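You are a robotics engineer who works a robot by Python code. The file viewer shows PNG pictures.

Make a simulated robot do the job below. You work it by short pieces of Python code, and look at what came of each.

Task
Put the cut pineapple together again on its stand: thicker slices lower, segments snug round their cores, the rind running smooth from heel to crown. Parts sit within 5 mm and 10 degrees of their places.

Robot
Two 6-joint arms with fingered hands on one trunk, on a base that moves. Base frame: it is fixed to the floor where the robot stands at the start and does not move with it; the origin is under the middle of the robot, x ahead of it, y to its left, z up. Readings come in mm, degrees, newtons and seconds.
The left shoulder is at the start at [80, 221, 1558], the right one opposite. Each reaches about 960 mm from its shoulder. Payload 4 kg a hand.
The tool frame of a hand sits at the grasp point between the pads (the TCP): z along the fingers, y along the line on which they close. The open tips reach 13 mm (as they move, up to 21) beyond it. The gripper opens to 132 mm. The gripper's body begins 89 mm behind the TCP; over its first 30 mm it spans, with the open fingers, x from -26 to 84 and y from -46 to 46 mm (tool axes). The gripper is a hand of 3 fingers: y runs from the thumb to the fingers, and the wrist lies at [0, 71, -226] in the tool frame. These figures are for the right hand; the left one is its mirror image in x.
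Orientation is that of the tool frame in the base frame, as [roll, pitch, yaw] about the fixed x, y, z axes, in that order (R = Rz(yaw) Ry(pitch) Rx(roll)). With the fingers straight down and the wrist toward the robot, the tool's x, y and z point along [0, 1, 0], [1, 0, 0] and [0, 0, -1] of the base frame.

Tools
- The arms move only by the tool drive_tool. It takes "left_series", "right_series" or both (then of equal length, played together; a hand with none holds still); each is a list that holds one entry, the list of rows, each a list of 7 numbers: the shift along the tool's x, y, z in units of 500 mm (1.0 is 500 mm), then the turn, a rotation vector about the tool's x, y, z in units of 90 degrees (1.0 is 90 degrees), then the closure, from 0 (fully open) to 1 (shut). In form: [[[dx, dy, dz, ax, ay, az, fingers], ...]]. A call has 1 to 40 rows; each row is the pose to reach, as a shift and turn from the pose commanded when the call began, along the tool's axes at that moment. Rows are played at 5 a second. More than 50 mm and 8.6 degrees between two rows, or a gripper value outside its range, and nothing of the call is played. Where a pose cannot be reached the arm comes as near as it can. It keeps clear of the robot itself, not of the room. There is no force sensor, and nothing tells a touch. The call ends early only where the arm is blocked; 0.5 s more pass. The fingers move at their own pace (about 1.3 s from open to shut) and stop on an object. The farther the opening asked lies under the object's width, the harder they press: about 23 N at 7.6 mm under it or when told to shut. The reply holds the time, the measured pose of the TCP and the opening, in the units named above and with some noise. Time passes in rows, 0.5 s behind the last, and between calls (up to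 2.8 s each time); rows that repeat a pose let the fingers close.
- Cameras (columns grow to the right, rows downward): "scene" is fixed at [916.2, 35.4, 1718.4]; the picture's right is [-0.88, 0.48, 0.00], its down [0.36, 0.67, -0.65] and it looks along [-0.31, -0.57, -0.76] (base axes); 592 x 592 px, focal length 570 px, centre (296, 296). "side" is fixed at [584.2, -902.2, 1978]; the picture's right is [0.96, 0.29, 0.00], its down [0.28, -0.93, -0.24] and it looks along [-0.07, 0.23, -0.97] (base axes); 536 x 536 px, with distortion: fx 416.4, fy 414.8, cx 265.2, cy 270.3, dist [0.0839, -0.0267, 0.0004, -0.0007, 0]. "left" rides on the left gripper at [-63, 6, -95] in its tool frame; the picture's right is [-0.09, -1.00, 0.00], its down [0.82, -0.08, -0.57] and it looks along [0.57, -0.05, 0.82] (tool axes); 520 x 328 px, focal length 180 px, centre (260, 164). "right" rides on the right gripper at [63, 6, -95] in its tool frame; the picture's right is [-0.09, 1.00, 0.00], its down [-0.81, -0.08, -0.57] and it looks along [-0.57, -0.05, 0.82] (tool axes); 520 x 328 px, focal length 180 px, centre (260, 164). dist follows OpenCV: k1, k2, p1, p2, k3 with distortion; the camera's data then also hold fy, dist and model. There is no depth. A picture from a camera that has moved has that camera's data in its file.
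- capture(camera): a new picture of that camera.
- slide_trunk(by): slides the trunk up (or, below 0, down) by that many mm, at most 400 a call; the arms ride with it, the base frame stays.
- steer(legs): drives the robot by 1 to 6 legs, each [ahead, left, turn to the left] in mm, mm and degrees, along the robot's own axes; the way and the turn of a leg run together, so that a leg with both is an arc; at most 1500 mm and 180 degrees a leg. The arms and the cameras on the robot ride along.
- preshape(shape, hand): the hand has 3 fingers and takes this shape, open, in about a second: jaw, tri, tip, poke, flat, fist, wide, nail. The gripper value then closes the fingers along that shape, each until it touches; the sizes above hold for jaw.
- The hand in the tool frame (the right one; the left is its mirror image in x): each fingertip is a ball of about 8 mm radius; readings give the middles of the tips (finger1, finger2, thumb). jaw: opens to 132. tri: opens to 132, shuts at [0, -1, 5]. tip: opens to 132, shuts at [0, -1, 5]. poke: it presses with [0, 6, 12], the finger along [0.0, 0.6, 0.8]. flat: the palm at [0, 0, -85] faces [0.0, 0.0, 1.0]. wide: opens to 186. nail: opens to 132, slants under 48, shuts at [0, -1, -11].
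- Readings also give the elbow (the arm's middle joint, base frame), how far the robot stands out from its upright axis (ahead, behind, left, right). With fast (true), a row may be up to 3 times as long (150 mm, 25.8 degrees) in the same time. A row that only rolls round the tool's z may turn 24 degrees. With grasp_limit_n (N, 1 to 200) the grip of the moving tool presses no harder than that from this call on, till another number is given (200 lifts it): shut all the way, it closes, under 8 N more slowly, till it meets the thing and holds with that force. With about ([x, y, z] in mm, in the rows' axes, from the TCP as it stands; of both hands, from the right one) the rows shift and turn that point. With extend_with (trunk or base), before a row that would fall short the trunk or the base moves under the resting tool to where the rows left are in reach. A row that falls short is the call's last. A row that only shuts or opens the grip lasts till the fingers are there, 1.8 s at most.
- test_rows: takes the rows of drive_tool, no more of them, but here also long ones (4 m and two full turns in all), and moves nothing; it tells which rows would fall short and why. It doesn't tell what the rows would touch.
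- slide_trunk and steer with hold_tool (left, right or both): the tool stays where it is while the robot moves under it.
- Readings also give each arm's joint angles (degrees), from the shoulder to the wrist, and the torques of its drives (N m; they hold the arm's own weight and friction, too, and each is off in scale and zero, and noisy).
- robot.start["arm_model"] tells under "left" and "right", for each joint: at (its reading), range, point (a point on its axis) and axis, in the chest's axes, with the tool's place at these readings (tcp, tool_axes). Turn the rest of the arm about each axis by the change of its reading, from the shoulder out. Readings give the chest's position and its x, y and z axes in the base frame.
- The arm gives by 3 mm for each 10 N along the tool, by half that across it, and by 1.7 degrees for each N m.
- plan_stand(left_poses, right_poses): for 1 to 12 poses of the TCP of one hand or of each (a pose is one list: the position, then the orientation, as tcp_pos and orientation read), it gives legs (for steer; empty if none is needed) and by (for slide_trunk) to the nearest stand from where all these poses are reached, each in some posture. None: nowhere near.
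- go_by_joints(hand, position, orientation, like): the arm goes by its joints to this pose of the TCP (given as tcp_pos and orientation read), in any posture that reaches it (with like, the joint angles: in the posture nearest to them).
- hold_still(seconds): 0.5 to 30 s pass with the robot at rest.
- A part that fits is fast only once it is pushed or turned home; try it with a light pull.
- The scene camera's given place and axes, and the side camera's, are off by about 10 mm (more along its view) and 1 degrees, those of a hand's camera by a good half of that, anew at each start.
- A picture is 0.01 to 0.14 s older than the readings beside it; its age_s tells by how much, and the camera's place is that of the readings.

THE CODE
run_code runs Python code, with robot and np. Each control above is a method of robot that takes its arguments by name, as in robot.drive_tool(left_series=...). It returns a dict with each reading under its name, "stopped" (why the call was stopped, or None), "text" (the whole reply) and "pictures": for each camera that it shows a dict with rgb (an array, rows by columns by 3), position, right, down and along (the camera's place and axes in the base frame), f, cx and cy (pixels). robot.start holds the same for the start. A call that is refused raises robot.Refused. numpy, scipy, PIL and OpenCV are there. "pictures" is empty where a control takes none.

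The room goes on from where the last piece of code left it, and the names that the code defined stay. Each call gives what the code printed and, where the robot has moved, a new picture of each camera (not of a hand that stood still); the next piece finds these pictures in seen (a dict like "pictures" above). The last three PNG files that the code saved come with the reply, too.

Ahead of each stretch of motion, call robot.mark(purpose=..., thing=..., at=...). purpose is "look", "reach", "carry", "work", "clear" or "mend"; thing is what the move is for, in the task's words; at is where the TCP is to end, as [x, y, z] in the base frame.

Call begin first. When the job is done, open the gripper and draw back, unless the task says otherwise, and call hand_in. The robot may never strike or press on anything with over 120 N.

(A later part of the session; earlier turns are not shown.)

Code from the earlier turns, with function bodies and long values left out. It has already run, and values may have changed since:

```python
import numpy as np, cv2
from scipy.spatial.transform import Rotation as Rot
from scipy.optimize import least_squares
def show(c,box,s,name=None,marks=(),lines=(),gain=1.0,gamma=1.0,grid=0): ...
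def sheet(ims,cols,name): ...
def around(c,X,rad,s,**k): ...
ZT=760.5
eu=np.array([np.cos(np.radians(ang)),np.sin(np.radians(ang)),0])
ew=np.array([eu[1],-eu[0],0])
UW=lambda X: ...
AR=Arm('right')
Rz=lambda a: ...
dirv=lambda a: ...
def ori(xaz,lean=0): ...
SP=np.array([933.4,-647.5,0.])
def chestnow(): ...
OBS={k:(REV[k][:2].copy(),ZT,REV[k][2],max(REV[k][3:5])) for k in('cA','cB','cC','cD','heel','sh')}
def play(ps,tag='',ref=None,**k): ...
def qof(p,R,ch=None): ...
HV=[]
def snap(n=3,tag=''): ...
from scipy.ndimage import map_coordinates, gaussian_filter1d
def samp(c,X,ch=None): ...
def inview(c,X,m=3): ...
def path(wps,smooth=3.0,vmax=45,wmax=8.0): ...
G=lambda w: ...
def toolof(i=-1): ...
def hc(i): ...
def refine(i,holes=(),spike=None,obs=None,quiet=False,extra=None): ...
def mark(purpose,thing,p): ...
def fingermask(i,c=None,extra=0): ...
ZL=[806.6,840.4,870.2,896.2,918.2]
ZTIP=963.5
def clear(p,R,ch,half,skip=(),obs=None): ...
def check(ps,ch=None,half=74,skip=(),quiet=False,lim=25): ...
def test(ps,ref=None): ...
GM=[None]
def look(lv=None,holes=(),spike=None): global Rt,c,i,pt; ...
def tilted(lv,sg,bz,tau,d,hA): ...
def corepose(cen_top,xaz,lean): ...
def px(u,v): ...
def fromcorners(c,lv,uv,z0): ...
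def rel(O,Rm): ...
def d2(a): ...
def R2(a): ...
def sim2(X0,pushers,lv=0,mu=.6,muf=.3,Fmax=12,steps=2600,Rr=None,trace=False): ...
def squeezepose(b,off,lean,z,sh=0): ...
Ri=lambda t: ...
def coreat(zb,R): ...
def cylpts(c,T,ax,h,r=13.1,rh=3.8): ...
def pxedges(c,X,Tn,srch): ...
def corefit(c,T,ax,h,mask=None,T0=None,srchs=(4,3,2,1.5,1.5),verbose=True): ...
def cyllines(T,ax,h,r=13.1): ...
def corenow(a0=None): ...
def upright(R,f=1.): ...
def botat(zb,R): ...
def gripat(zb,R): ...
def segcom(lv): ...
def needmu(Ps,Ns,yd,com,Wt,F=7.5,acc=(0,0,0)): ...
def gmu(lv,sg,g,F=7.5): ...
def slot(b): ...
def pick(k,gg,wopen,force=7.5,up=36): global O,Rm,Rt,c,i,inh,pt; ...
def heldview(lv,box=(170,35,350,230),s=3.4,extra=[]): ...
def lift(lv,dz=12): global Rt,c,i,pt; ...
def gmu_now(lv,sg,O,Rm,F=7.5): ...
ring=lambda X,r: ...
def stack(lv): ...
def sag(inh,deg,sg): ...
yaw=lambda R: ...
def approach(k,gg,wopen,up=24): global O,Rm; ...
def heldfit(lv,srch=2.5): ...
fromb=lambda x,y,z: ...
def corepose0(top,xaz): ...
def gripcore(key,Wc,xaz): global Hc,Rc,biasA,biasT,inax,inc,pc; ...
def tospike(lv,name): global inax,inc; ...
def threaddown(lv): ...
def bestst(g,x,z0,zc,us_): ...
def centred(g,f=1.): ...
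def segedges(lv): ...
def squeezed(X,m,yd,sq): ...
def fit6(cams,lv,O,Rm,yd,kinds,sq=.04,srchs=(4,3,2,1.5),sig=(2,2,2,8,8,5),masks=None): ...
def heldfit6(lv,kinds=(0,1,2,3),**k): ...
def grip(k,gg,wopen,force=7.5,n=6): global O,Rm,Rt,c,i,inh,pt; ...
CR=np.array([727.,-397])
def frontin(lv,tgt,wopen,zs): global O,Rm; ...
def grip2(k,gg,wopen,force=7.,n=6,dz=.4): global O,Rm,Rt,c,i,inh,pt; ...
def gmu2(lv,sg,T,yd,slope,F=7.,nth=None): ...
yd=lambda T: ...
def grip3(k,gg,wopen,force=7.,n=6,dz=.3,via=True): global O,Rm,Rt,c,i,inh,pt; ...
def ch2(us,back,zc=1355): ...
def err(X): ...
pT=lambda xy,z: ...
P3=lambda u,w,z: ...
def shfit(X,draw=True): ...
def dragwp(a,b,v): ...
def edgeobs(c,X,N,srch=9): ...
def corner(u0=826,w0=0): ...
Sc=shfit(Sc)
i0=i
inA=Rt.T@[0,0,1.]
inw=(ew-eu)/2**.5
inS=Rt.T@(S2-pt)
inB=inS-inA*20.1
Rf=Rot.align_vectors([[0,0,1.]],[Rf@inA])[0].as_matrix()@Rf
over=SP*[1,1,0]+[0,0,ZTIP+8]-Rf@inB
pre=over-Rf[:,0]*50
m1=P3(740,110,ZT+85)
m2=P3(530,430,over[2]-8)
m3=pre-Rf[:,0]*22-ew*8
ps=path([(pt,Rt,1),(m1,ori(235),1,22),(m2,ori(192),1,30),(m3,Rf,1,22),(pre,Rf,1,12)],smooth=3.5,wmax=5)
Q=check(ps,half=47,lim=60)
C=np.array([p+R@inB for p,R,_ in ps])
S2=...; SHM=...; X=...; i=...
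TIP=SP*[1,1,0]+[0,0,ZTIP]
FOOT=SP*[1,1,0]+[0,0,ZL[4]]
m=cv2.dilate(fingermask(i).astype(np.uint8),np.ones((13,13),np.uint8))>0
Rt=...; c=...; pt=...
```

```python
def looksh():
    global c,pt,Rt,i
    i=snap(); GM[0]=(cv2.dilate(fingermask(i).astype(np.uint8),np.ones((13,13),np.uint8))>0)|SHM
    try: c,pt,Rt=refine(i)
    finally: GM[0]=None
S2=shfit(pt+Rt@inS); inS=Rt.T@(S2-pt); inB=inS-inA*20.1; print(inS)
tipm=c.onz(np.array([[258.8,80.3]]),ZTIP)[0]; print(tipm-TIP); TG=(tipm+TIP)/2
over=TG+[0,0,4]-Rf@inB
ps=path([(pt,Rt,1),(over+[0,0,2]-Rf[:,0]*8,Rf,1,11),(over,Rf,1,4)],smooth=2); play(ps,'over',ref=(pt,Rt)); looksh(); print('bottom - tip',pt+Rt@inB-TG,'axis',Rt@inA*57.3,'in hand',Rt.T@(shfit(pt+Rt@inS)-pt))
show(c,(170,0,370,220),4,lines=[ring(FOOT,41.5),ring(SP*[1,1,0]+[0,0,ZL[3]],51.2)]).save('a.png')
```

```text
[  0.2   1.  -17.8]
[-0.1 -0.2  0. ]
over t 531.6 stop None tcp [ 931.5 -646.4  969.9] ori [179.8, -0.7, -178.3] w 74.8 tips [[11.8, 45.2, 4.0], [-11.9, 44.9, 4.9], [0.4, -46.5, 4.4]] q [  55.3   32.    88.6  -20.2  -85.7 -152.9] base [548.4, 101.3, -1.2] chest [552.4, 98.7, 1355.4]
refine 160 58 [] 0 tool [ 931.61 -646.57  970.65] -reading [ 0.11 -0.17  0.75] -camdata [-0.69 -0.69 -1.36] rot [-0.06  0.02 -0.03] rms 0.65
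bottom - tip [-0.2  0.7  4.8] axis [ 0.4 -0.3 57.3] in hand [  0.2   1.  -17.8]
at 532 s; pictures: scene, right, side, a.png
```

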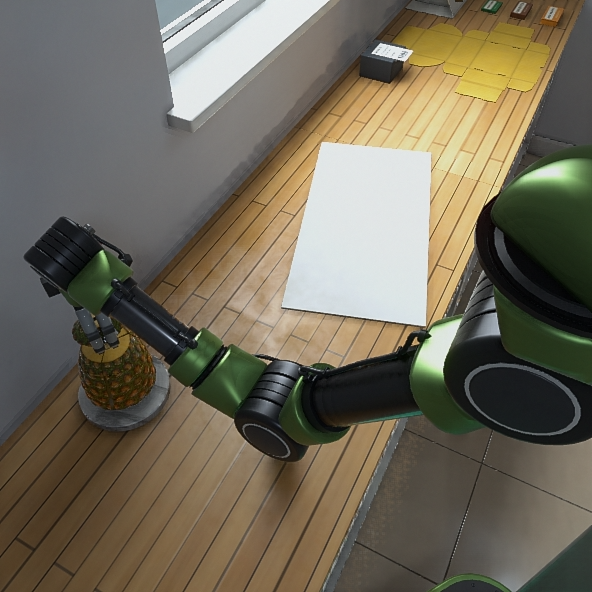

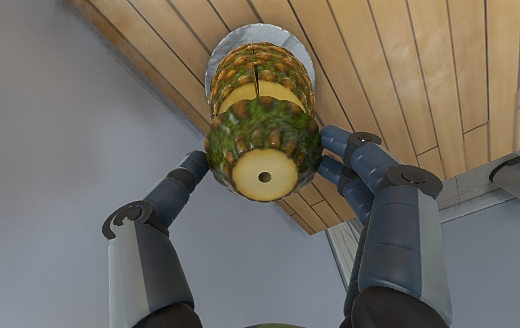

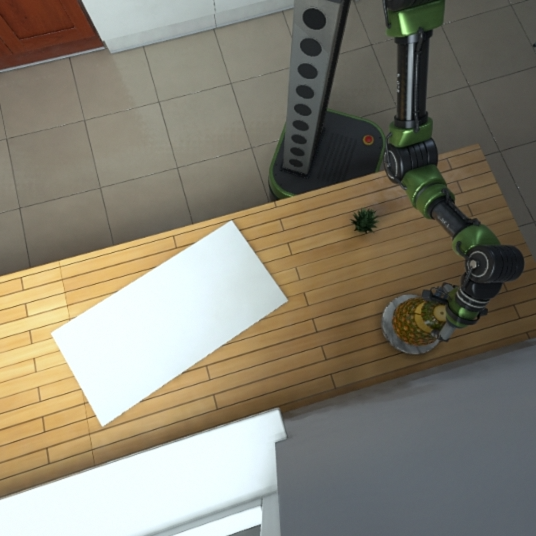

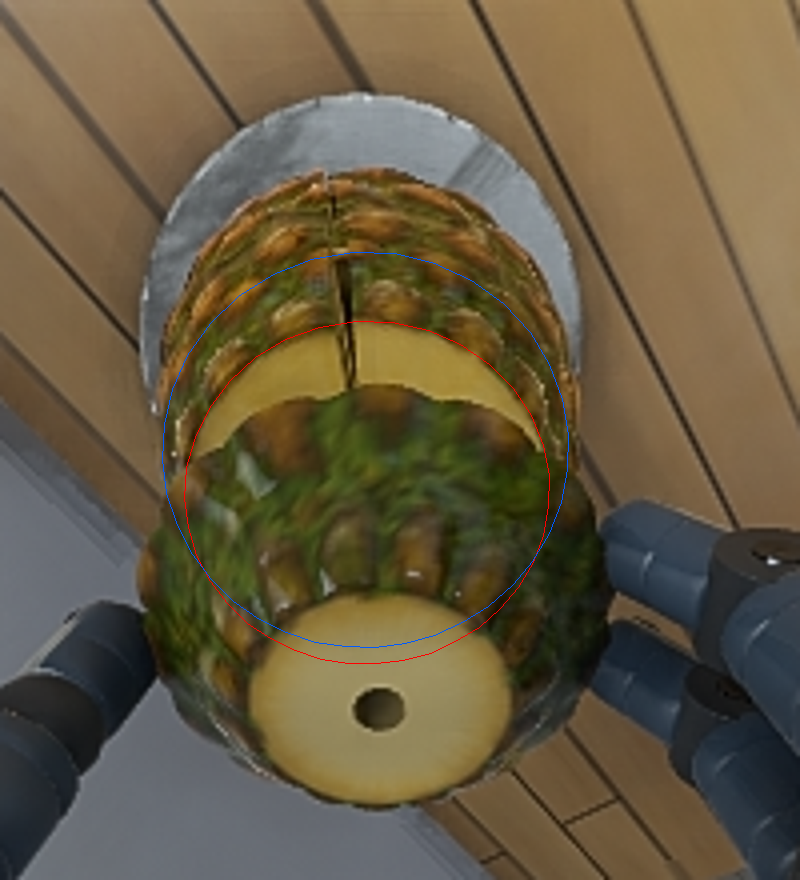

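```python
at=lambda z:TG*[1,1,0]+[0,0,z]-Rf@inB
ps=path([(pt,Rt,1),(at(ZTIP+1),Rf,1,2.5),(at(ZTIP-9),Rf,1,2.5)],smooth=1.5); play(ps,'enter',ref=(pt,Rt)); looksh(); mv=Rt.T@(shfit(pt+Rt@inS)-pt)-inS; print('bottom - tip',pt+Rt@inB-TG,'moved',mv)
if np.abs(mv).max()<1.2 and (pt+Rt@inB-TG)[2]<-7:
    ps=path([(pt,Rt,1),(at(ZL[4]+16),Rf,1,6),(at(ZL[4]+11),Rf,1,3)],smooth=1.5); play(ps,'thread',ref=(pt,Rt)); looksh(); print('bottom - seat',pt+Rt@inB-FOOT,'tips z',(pt+HV[i]['tips']@Rt.T)[:,2]-ZL[4])
sheet([show(c,(170,20,370,240),4,lines=[ring(FOOT,41.5),ring(pt+Rt@inB,41.5),ring(pt+Rt@inS,20),np.array([TIP,FOOT])]),show(c,(170,20,370,240),4)],2,'a.png')
```

```text
enter t 533.8 stop None tcp [ 931.1 -645.3  956. ] ori [-179.5, -0.3, -177.9] w 74.8 tips [[11.8, 45.2, 4.0], [-11.9, 44.9, 4.9], [0.4, -46.5, 4.4]] q [  55.3   30.7   88.   -20.1  -83.  -152.4] base [548.4, 101.3, -1.2] chest [552.3, 98.7, 1355.4]
refine 161 56 [] 0 tool [ 931.7  -647.3   956.07] -reading [ 0.6  -2.    0.07] -camdata [ 0.39 -0.81 -0.39] rot [-0.1  -0.01 -0.06] rms 0.71
bottom - tip [-0.1 -0.1 -9.8] moved [-0. -0. -0.]
thread t 535.5 stop None tcp [ 932.6 -646.2  930.4] ori [-180.0, -0.1, -178.4] w 74.7 tips [[11.8, 45.2, 4.0], [-11.9, 44.9, 4.9], [0.4, -46.5, 4.4]] q [  55.4   29.6   85.6  -20.1  -80.3 -150.9] base [548.4, 101.3, -1.2] chest [552.3, 98.7, 1355.4]
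refine 162 52 [] 0 tool [ 931.51 -647.01  931.41] -reading [-1.09 -0.81  1.01] -camdata [-0.5   0.07  0.63] rot [ 0.04  0.03 -0.06] rms 0.66
bottom - seat [-0.3  0.1 10.9] tips z [9.2 8.3 8.8]
at 535 s; pictures: scene, right, side, a.png
```

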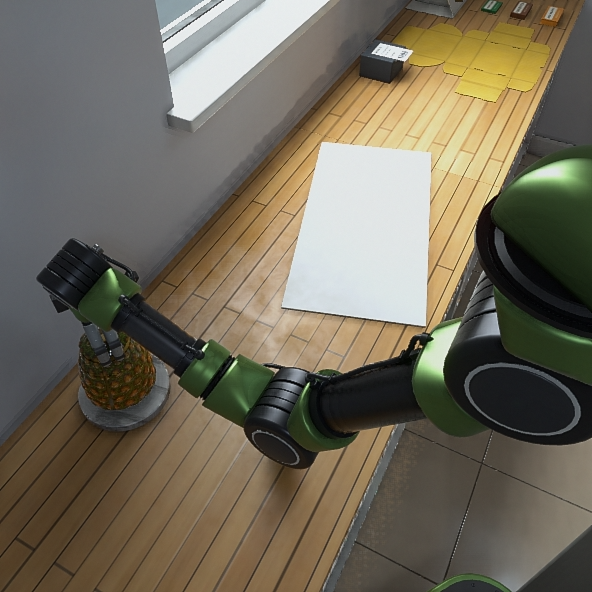

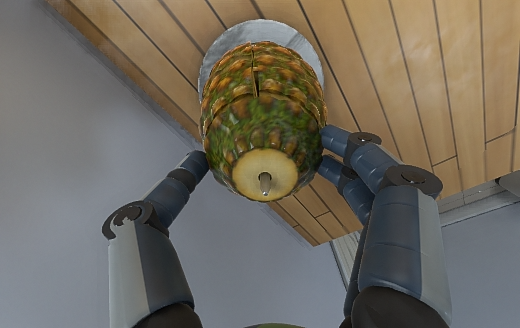

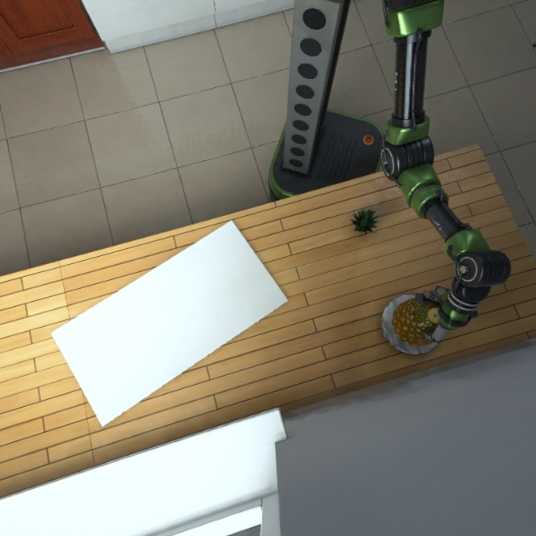

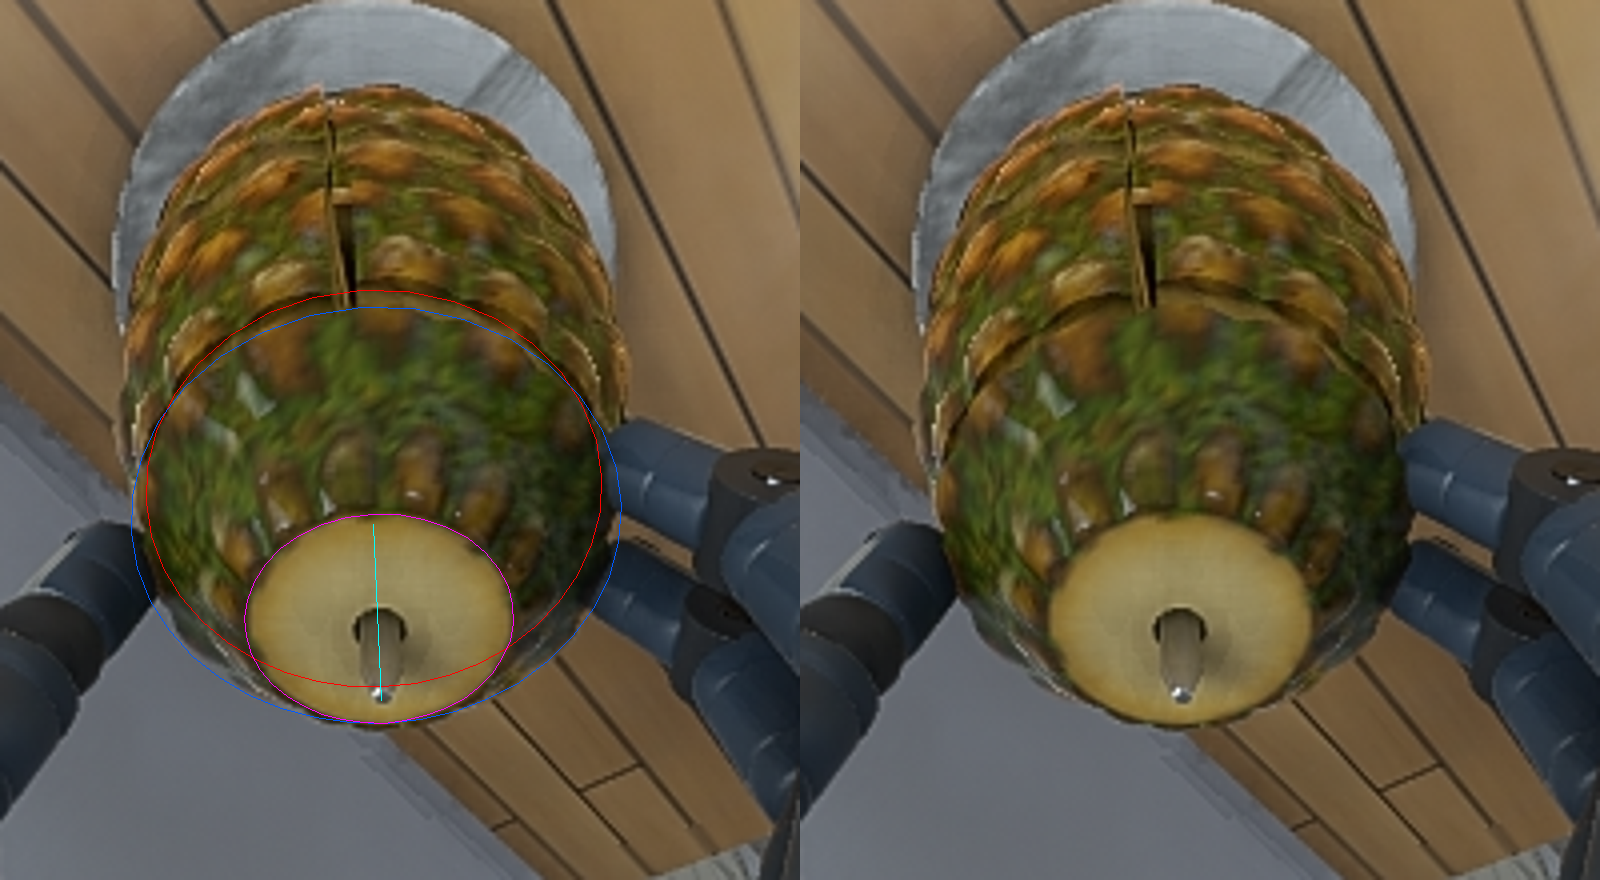

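```python
mark('clear','shoulder piece',pt)
play([(pt,Rt,G(92))],'open',ref=(pt,Rt)); looksh(); ZS=ZL[4]+20.1
sheet([show(c,(170,20,370,240),4,lines=[ring(FOOT,41.5),ring(SP*[1,1,0]+[0,0,ZS],20),ring(SP*[1,1,0]+[0,0,ZS],3.8),np.array([TIP,FOOT])]),show(c,(170,20,370,240),4)],2,'a.png')
OBS['sh']=(SP[:2],ZL[4],ZL[4]+6,41.); OBS['sh.1']=(SP[:2],ZL[4],ZL[4]+13,34.); OBS['sh.2']=(SP[:2],ZL[4],ZS,26.)
X=np.r_[CR,815]; o=[]
for k,h in enumerate(HV):
    c_=h['ref'][0] if 'ref' in h else hc(k); d=X-c_.pos
    if inview(c_,X[None],25)[0]: o.append((round(np.linalg.norm(d)),k,round(np.degrees(np.arcsin(-d[2]/np.linalg.norm(d)))),round(np.degrees(np.arctan2(d[1],d[0])))))
print(sorted(o)[:30])
```

```text
open t 536.6 stop None tcp [ 932.6 -646.2  930.7] ori [-180.0, -0.1, -178.4] w 93.5 tips [[12.4, 53.5, 5.8], [-11.5, 54.4, 5.2], [-0.7, -54.5, 3.6]] q [  55.4   29.6   85.6  -20.1  -80.3 -150.9] base [548.4, 101.3, -1.2] chest [552.3, 98.8, 1355.4]
refine 163 52 [] 0 tool [ 931.48 -647.03  931.65] -reading [-1.12 -0.83  0.95] -camdata [-0.54  0.06  0.67] rot [ 0.05  0.02 -0.06] rms 0.68
[(249, 36, 34, 104), (251, 50, 8, 69), (260, 49, 16, 69), (301, 18, 27, 23), (315, 75, 38, 119), (334, 105, 39, 115), (347, 29, 28, 118), (354, 0, 40, -63), (354, 76, 31, 122), (354, 77, 31, 121), (354, 78, 31, 122), (357, 143, 41, 118), (360, 32, 29, 122), (364, 59, 31, 118), (370, 106, 32, 119), (377, 107, 32, 120), (377, 108, 32, 120), (387, 47, 10, 116), (387, 48, 10, 116), (390, 144, 35, 121), (392, 60, 25, 128), (395, 82, 27, 119), (396, 89, 28, 129), (396, 90, 28, 129), (397, 145, 34, 121), (397, 146, 34, 121), (402, 88, 29, 128), (415, 125, 29, 134), (415, 126, 29, 135), (416, 122, 30, 132)]
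at 537 s; pictures: scene, right, side, a.png
```

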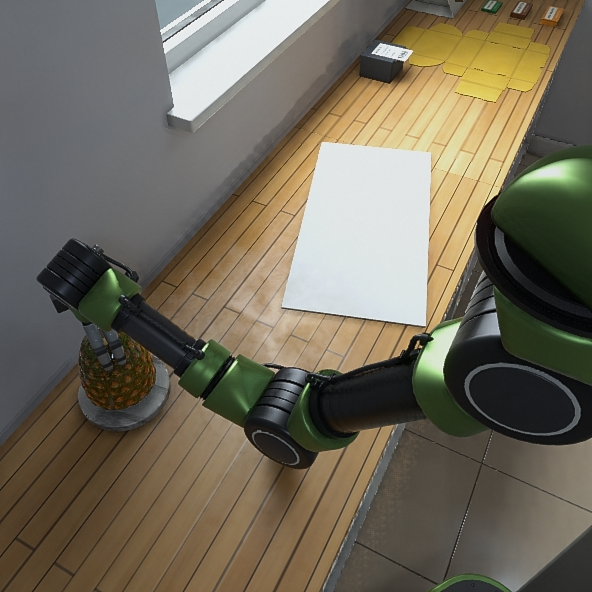

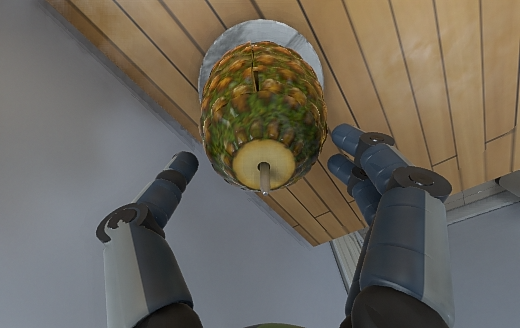

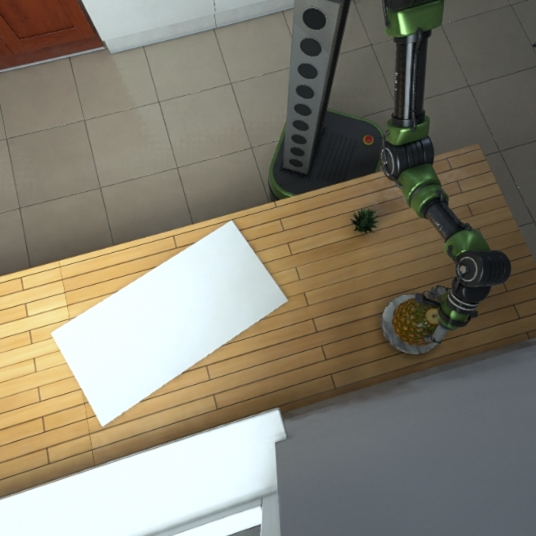

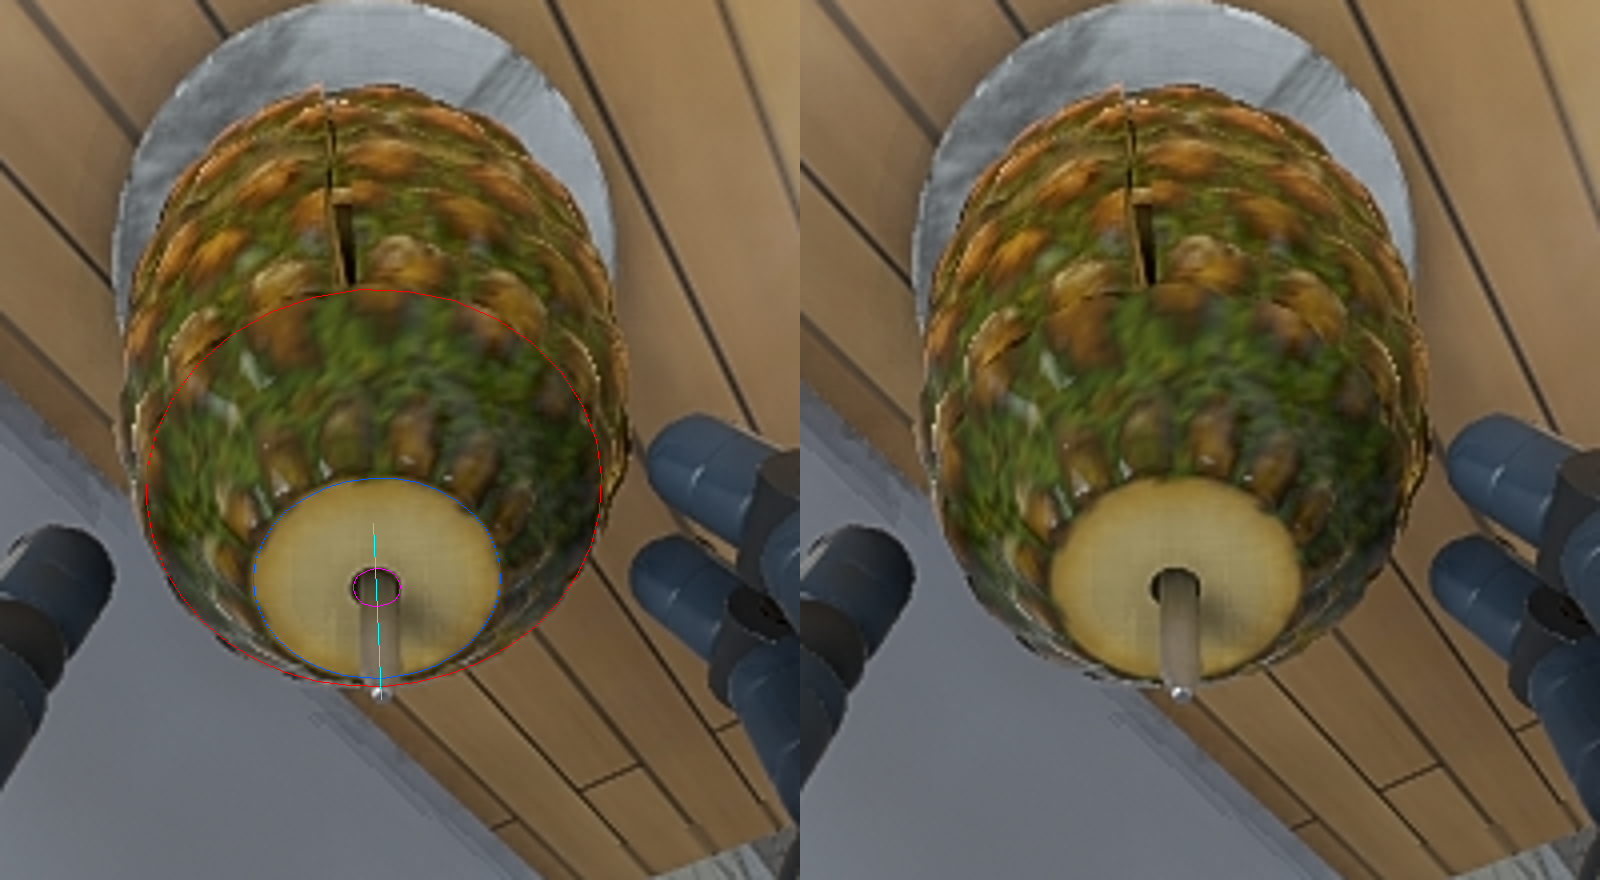

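```python
ims=[]
for k in(36,50,18,109,143,148):
    h=HV[k]; c_=h['ref'][0] if 'ref' in h else hc(k); d=np.linalg.norm(X-c_.pos); u,v=c_.proj(X); rad=int(180*75/d*(1+((u-260)**2+(v-164)**2)/180**2)**.75)
    try: ims.append(around(c_,X,rad,270/rad,gain=1.8,lines=[ring(np.r_[CR,ZT],19),np.array([np.r_[CR,ZT],np.r_[CR,875]])]))
    except Exception as e: print(k,e)
sheet(ims,3,'a.png')
```

```text
at 537 s; pictures: a.png
```

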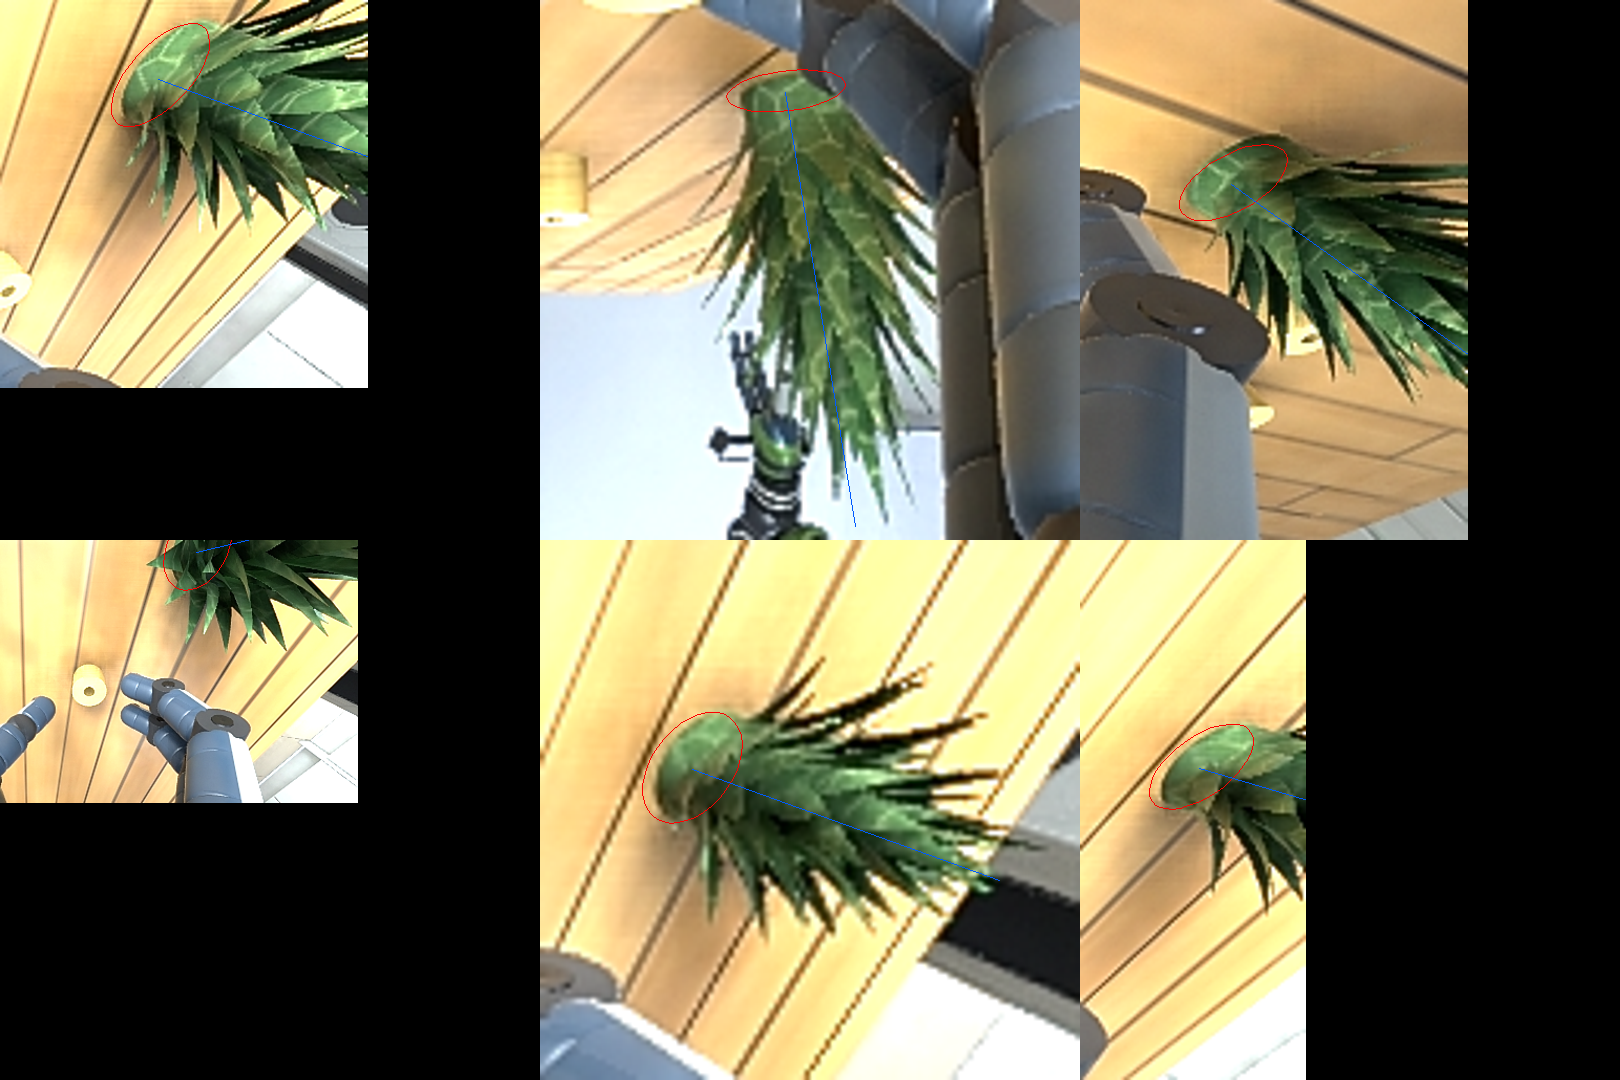

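```python
GM[0]=None
KS=[k for k in(36,50,49,18,29,32,47,48,59,75,76,105,106,107,143,144,145,146,147,148,125,122) if 'ref' in HV[k]]; print(KS)
CM={k:HV[k]['ref'][0] for k in KS}
x=np.array([*CR,17.])
for it in range(3):
    A=[];B=[];own=[]
    for k,c_ in CM.items():
        a0=np.degrees(np.arctan2(*(c_.pos[:2]-x[:2])[::-1])); fm=cv2.dilate(fingermask(k).astype(np.uint8),np.ones((9,9),np.uint8))>0
        for a in np.arange(a0-75,a0+76,10):
            ts=np.arange(-5,5.01,.2); P=np.r_[x[:2],ZT+.3]+dirv(a)*(x[2]+ts)[:,None]
            if not inview(c_,P,2).all(): continue
            uv=c_.proj(P[25]).astype(int)
            if fm[uv[1],uv[0]]: continue
            I=samp(c_,P); v=(I[:,0]-I[:,1])/(I[:,0]+I[:,1]+20); v=I[:,0]-I[:,1]
            if v[-5:].mean()<8 or v[:5].mean()>4: continue
            gr=gaussian_filter1d(v,2.5,order=1); j=gr.argmax(); wt=np.maximum(gr-.5*gr[j],0)*(abs(np.arange(len(ts))-j)<12)
            A.append([*dirv(a)[:2],1]); B.append((wt*ts).sum()/wt.sum()); own.append(k)
    A=np.array(A);B=np.array(B);own=np.array(own); so=least_squares(lambda y:(A@y-B)/.6,np.zeros(3),loss='soft_l1'); x+=so.x; print(x,len(B),np.sqrt(np.mean(so.fun**2))*.6)
print({k:(int((own==k).sum()),round(float((B-A@so.x)[own==k].mean()),1)) for k in KS if (own==k).any()})
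CB=np.r_[x[:2],ZT]; ims=[]
for k in(36,50,18,143,147,148):
    c_=HV[k]['ref'][0] if 'ref' in HV[k] else hc(k); d=np.linalg.norm(CB-c_.pos); u,v=c_.proj(CB); rad=int(180*32/d*(1+((u-260)**2+(v-164)**2)/180**2)**.75)
    ims.append(around(c_,CB+[0,0,8],rad,260/rad,gain=1.4,lines=[ring(CB,x[2])]))
sheet(ims,3,'a.png')
ch=chestnow()
for xaz in range(100,215,12):
    q,d=clear(CB+[0,0,40],ori(xaz),ch,62,skip=('crown.0','crown.1','crown.2')); q2=qof(CB+[0,0,170],ori(xaz),ch); q3=qof(TIP+[0,0,46],ori(xaz),ch)
    print(xaz,q.round(0),AR.margin(q).min().round(),q2.round(0),AR.margin(q2).min().round(),'spike',AR.margin(q3).min().round())
```

```text
[36, 50, 49, 18, 29, 32, 47, 48, 59, 75, 76, 105, 106, 107, 143, 144, 145, 146, 147, 148, 125, 122]
[ 723.8 -394.6   18. ] 233 0.41590389434432284
[ 723.3 -394.    18.7] 243 0.32261107868674455
[ 723.4 -394.    18.7] 239 0.3168590518655617
{36: (14, 0.2), 49: (6, -0.3), 18: (10, 0.0), 29: (12, 0.2), 32: (16, -0.0), 48: (9, 0.5), 59: (6, -0.2), 75: (5, -0.2), 76: (16, -0.0), 105: (11, -0.1), 106: (16, -0.0), 107: (16, -0.1), 143: (16, -0.0), 144: (16, -0.1), 145: (16, -0.1), 146: (16, -0.1), 147: (16, 0.0), 148: (16, 0.1), 122: (6, 0.3)}
100 [  56.  -10.  114.  -41. -116.  -81.] -1.0 [  56.   -3.  131.  -52. -132. -102.] -17.0 spike -9.0
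112 [  55.  -13.  116.  -41. -108.  -90.] 7.0 [  55.   -6.  133.  -50. -125. -109.] -10.0 spike -3.0
124 [  55.  -15.  118.  -41. -101.  -98.] 14.0 [  55.   -8.  135.  -47. -118. -116.] -3.0 spike 2.0
136 [  55.  -17.  120.  -39.  -93. -107.] 22.0 [  55.  -10.  137.  -42. -111. -123.] 4.0 spike 8.0
148 [  56.  -20.  122.  -36.  -84. -117.] 25.0 [  56.  -12.  139.  -37. -104. -132.] 8.0 spike 14.0
160 [  58.  -22.  123.  -31.  -76. -128.] 24.0 [  58.  -15.  141.  -30.  -98. -141.] 6.0 spike 18.0
172 [  60.  -23.  125.  -24.  -69. -141.] 22.0 [  60.  -16.  142.  -23.  -92. -151.] 5.0 spike 23.0
184 [  63.  -24.  125.  -15.  -64. -156.] 16.0 [  64.  -18.  143.  -14.  -88. -163.] 4.0 spike 16.0
196 [  67.  -25.  126.   -4.  -61. -173.] -1.0 [  67.  -18.  144.   -4.  -86. -175.] -3.0 spike 5.0
208 [ 71. -25. 126.   7. -61. 169.] 3.0 [ 71. -18. 144.   6. -86. 172.] 0.0 spike -6.0
at 537 s; pictures: a.png
```

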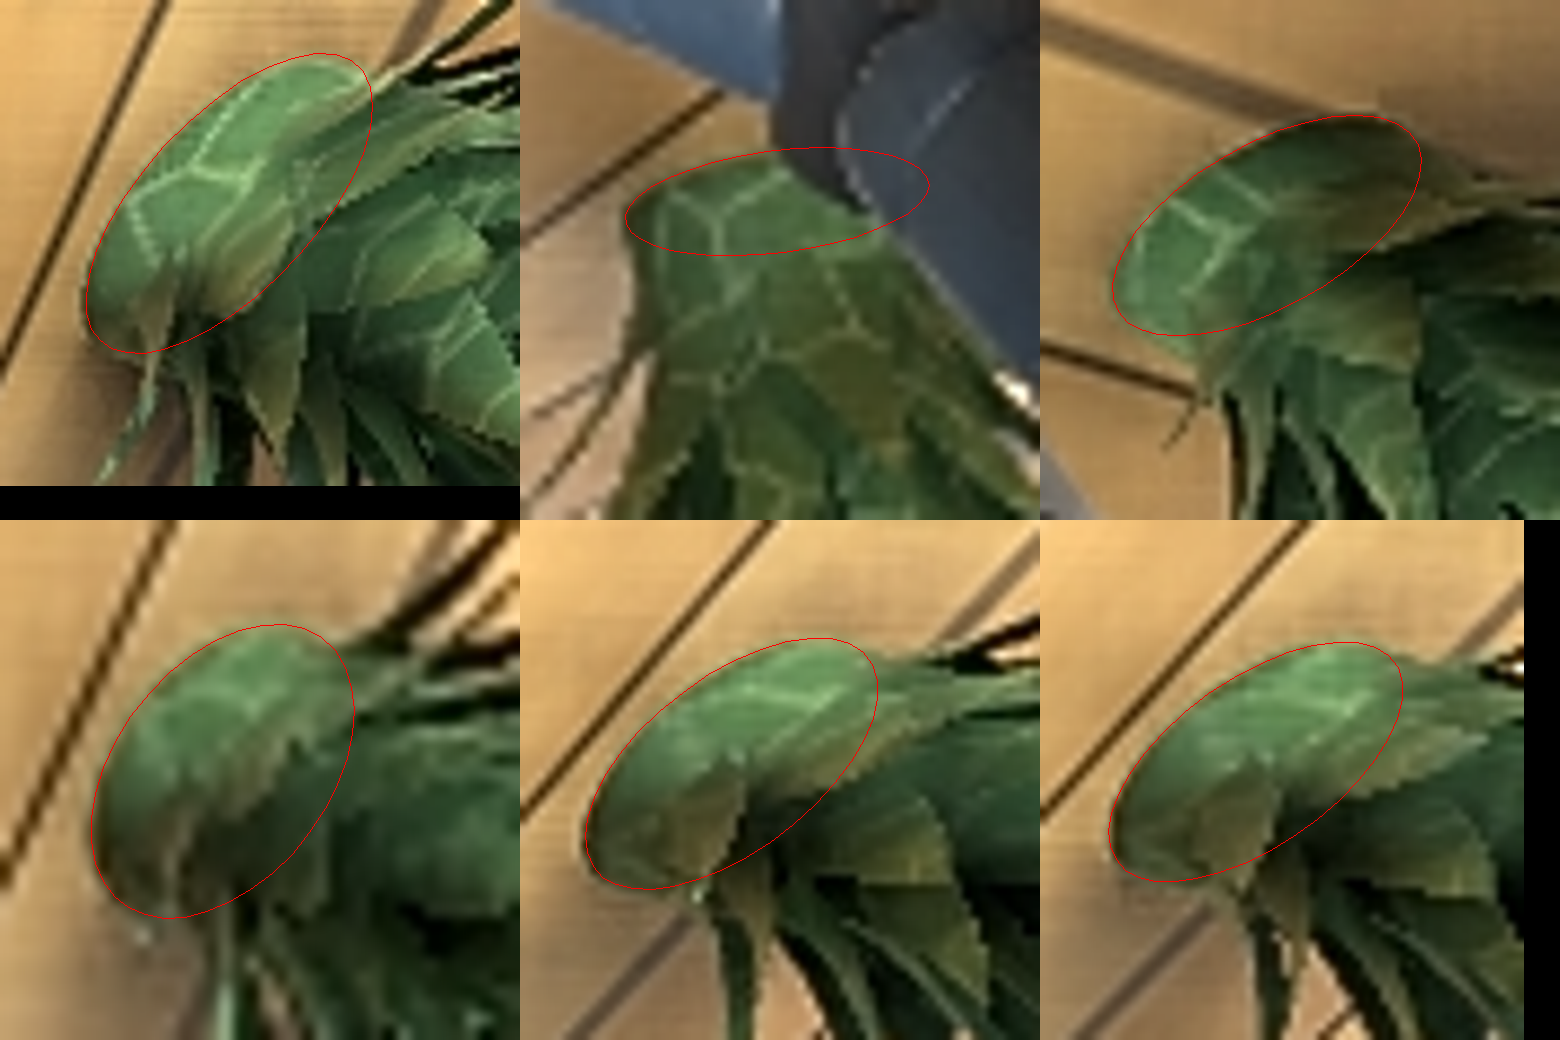

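```python
CR=CB[:2]; OBS.update({'crown.0':(CR,760.5,830,46),'crown.1':(CR,760.5,855,38),'crown.2':(CR,760.5,875,25)})
Rg=ori(150); pg=CB+[0,0,40]; hov=CB+[0,0,112]; g=G(114)
ps=path([(pt,Rt,G(92)),(pt+[0,0,24]+Rt[:,0]*8,Rt,G(92),13),(pt+[0,0,36]+Rt[:,0]*45+Rt[:,1]*20,Rz(-5)@Rt,G(92),22),(CB+[0,0,160]+ew*45+eu*5,Rg,g,34),(CB+[0,0,135],Rg,g,22),(hov,Rg,g,14)],smooth=3,wmax=6)
Q=check(ps[:6],half=55,lim=50); Q=check(ps[5:],half=65,lim=50); check([(hov+(pg-hov)*t,Rg) for t in np.linspace(0,1,8)],half=65,lim=50)
if test(ps+[(pg,Rg,g)],ref=(pt,Rt)):
    mark('reach','pineapple crown',pg)
    play(ps,'hover',ref=(pt,Rt)); look(); print('off',pt-hov); ih=i
    show(c,(120,0,400,260),4,lines=[ring(CB,18.7),np.array([CB,CB+[0,0,114]])],marks=list(pt+HV[i]['tips']@Rt.T),gain=1.4).save('a.png')
```

```text
n 6 margins [ 50.  91.  48. 141.  25.  20.] minJ4 85 step 5.0 qend [  57.   25.   99.  -23.  -90. -150.] {'spike': '43 thumb r3', 'ring2': '25 thumb r0', 'ring3': '6 finger r0', 'sh': '7 finger r0'}
 n 14 margins [ 50.  49.  13. 128.  14.  22.] minJ4 99 step 5.0 qend [  56.  -17.  133.  -35.  -94. -126.] {'crown': '22 thumb r13', 'ring3': '36 thumb r0', 'sh': '34 thumb r0'}
 n 8 margins [ 51.  46.  14. 129.  21.  46.] minJ4 122 step 2.0 qend [  56.  -20.  122.  -35.  -83. -119.] {'table': '27 finger r7', 'crown': '5 thumb r7'}
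 test: every row is in reach | max step 72.0 mm 3.5 deg
hover t 541.6 stop None tcp [ 722.6 -394.5  872.9] ori [-179.8, -0.2, 150.2] w 117.8 tips [[11.5, 65.9, 6.2], [-11.2, 65.7, 4.8], [-0.3, -67.7, 4.6]] q [  57.3  -17.5  133.1  -34.5  -93.2 -127.6] base [548.4, 101.3, -1.2] chest [552.8, 100.2, 1354.8]
refine 164 107 [] 0 tool [ 722.38 -395.24  873.88] -reading [-0.22 -0.74  0.98] -camdata [ 0.24 -0.93  0.11] rot [-0.05  0.02  0.05] rms 0.49
off [-1.  -1.3  1.2]
at 542 s; pictures: scene, right, side, a.png
```

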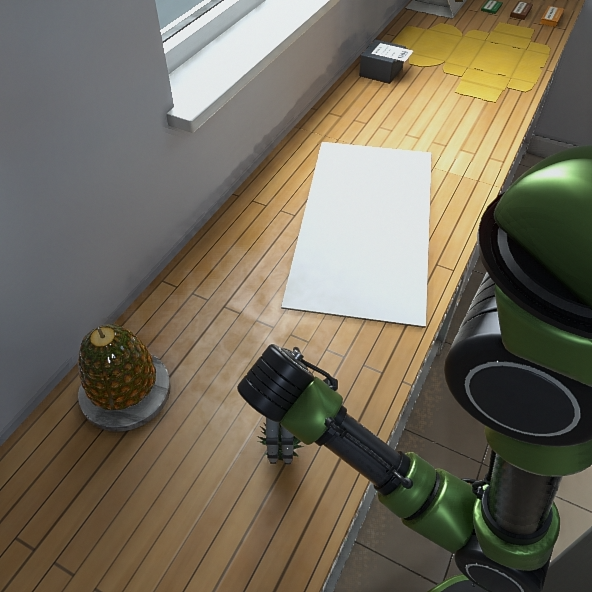

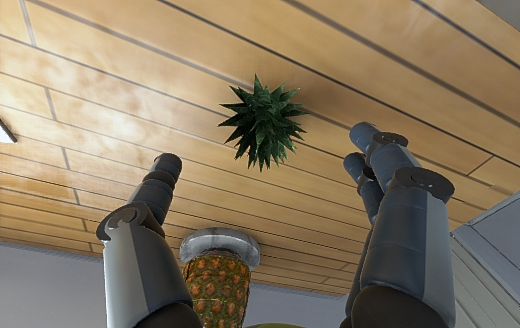

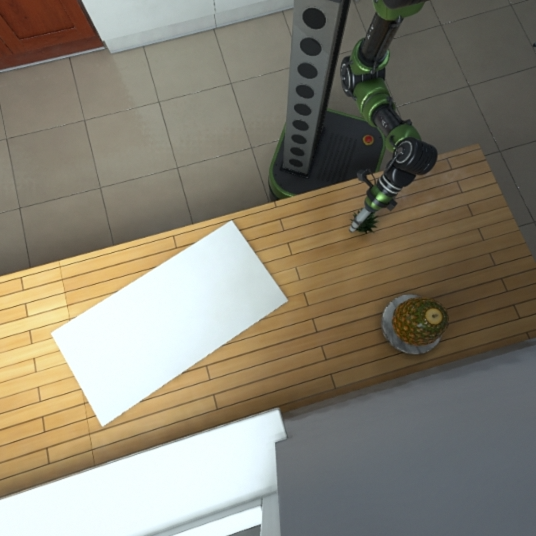

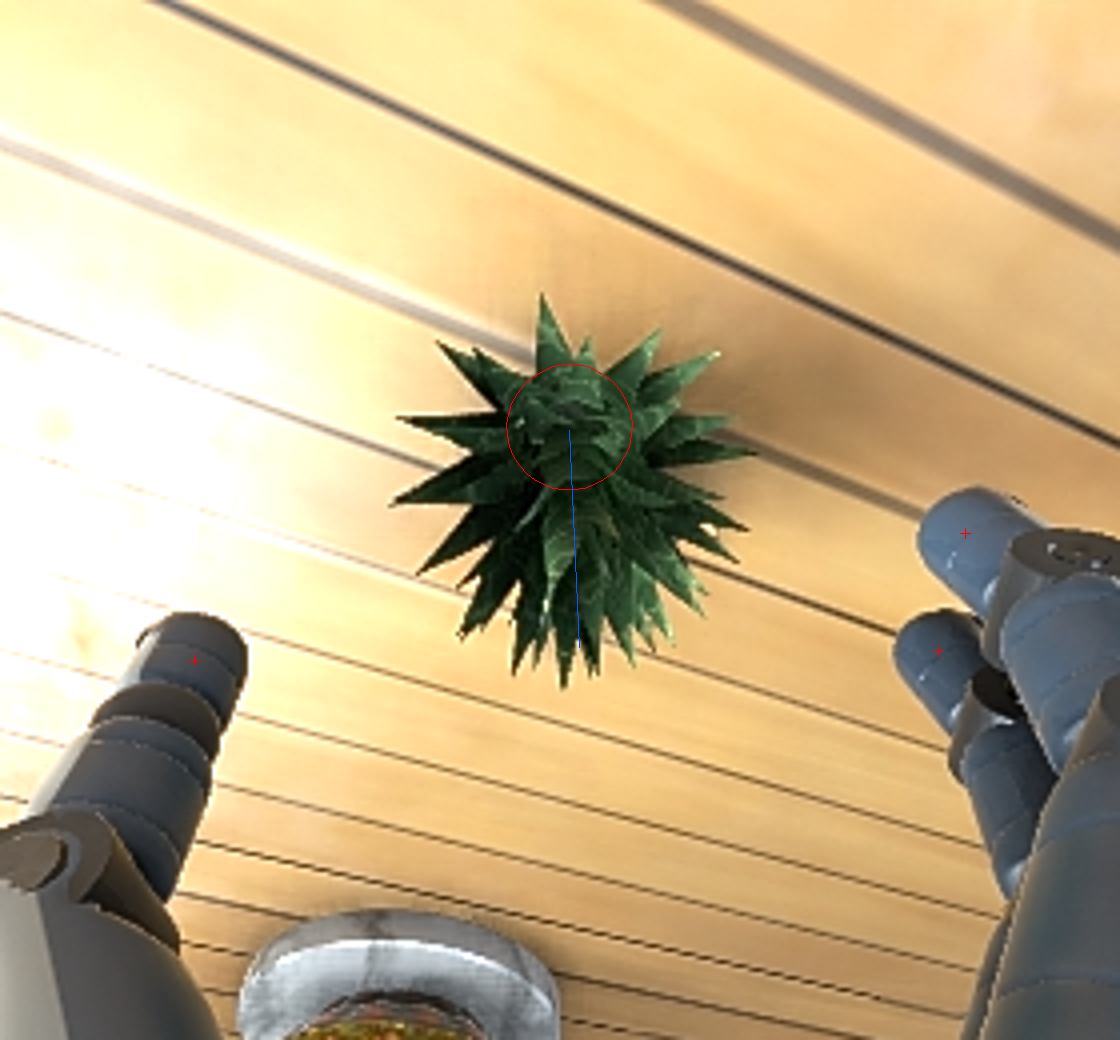

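```python
pg=CB+[0,0,39]-Rg[:,1]*.7
ps=path([(pt,Rt,g),(pg+[0,0,12],Rg,g,16),(pg,Rg,g,6)],smooth=2); play(ps,'down',ref=(pt,Rt)); look(); print('off',Rt.T@(pt-pg)); ia=i
sheet([show(c,(150,30,370,300),3.5,lines=[ring(CB,18.7),np.array([CB,CB+[0,0,114]])],marks=list(pt+HV[i]['tips']@Rt.T),gain=1.4),show(c,(150,30,370,300),3.5,gain=1.2,gamma=.6)],2,'a.png')
```

```text
down t 543.5 stop None tcp [ 724.  -393.3  798.4] ori [179.7, 0.0, 149.8] w 117.8 tips [[11.5, 65.9, 6.2], [-11.2, 65.7, 4.8], [-0.3, -67.7, 4.6]] q [  57.2  -20.2  122.5  -34.6  -82.6 -119.5] base [548.4, 101.3, -1.2] chest [552.8, 100.3, 1354.8]
refine 165 27 [] 0 tool [ 723.52 -394.33  799.5 ] -reading [-0.48 -1.03  1.1 ] -camdata [ 0.26 -0.41  0.34] rot [-0.05  0.   -0.1 ] rms 0.86
off [-0.3  0.5  0.2]
at 543 s; pictures: scene, right, side, a.png
```

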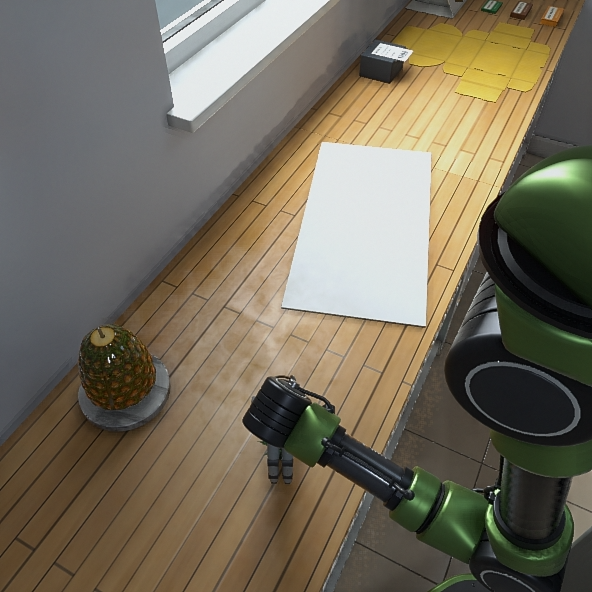

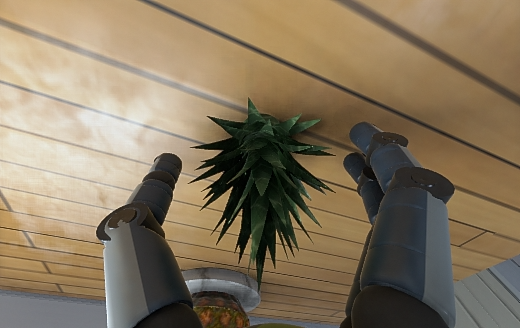

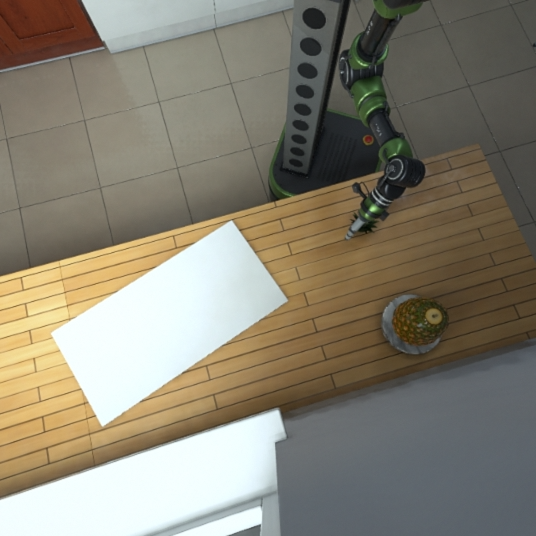

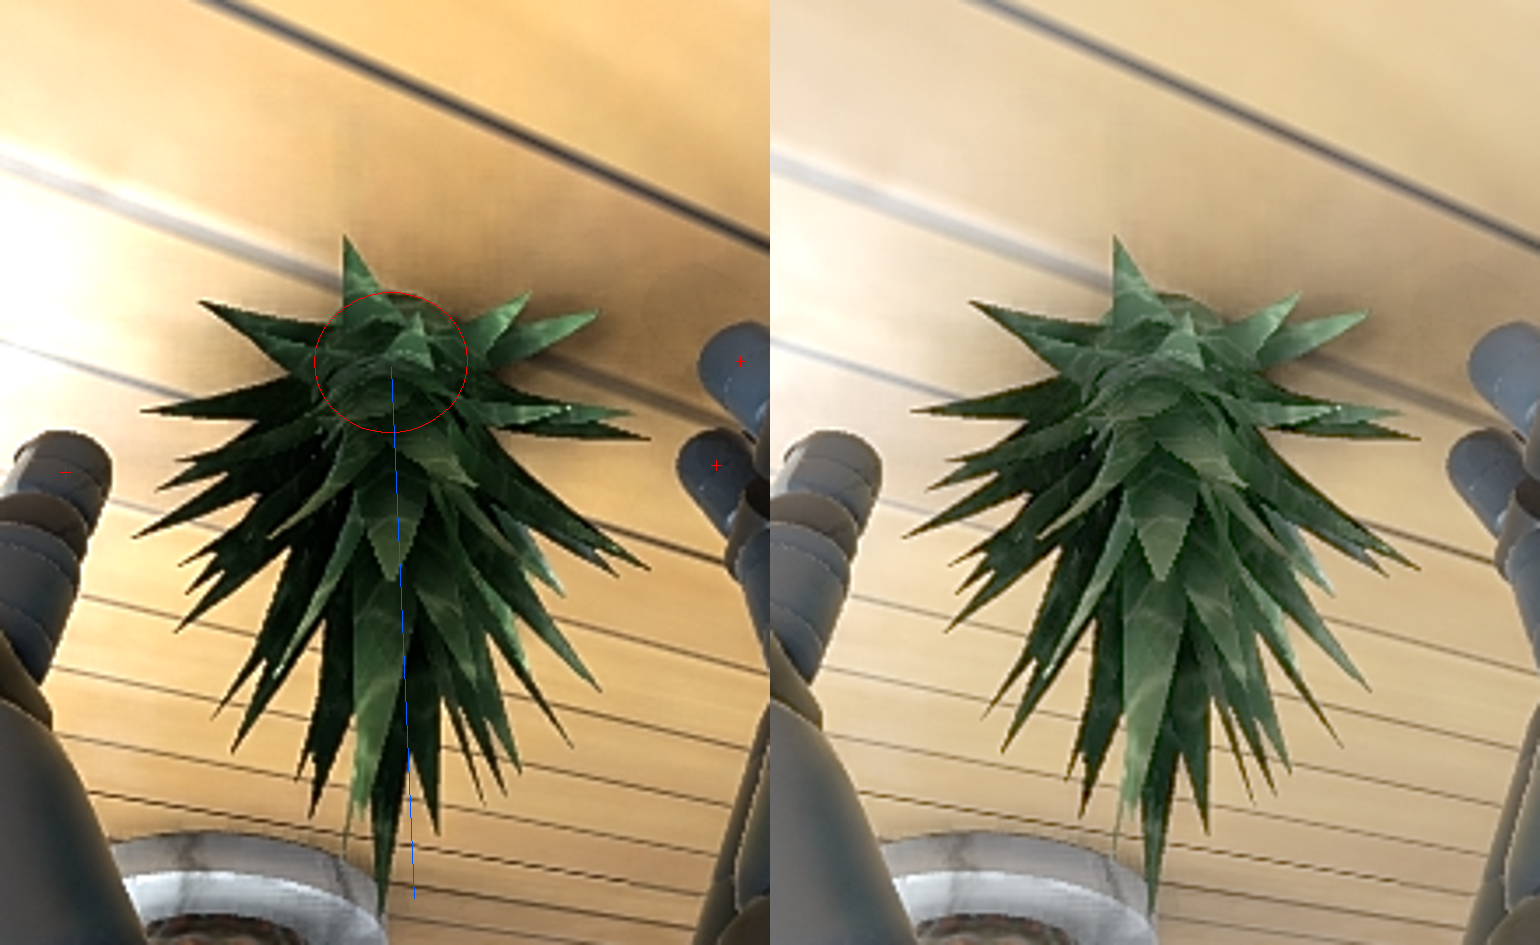

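```python
play([(pt,Rt,1)]*7,'grip',ref=(pt,Rt),grasp_limit_n=6.); look(); ib=i
T=pt+HV[i]['tips']@Rt.T; print('tips r',np.linalg.norm(T[:,:2]-CB[:2],axis=1),'z',T[:,2]-ZT,'base in hand',Rt.T@(CB-pt))
sheet([show(HV[ia]['ref'][0],(150,60,370,310),3.5,gain=1.2,gamma=.6),show(c,(150,60,370,310),3.5,gain=1.2,gamma=.6,marks=list(T))],2,'a.png')
```

```text
grip t 548.0 stop None tcp [ 723.6 -392.5  799.1] ori [179.7, 0.0, 149.8] w 38.0 tips [[11.6, 27.0, 5.1], [-12.7, 24.4, 4.9], [-0.2, -27.5, 2.3]] q [  57.2  -20.3  122.5  -34.6  -82.5 -119.4] base [548.4, 101.3, -1.2] chest [552.8, 100.2, 1354.8]
refine 166 46 [] 0 tool [ 723.72 -393.57  799.38] -reading [ 0.12 -1.07  0.28] -camdata [-1.16 -0.37 -0.57] rot [-0.02 -0.01  0.01] rms 0.81
tips r [29.8 28.  27. ] z [33.7 33.9 36.2] base in hand [ 0.1 -0.7 38.7]
at 548 s; pictures: scene, right, side, a.png
```

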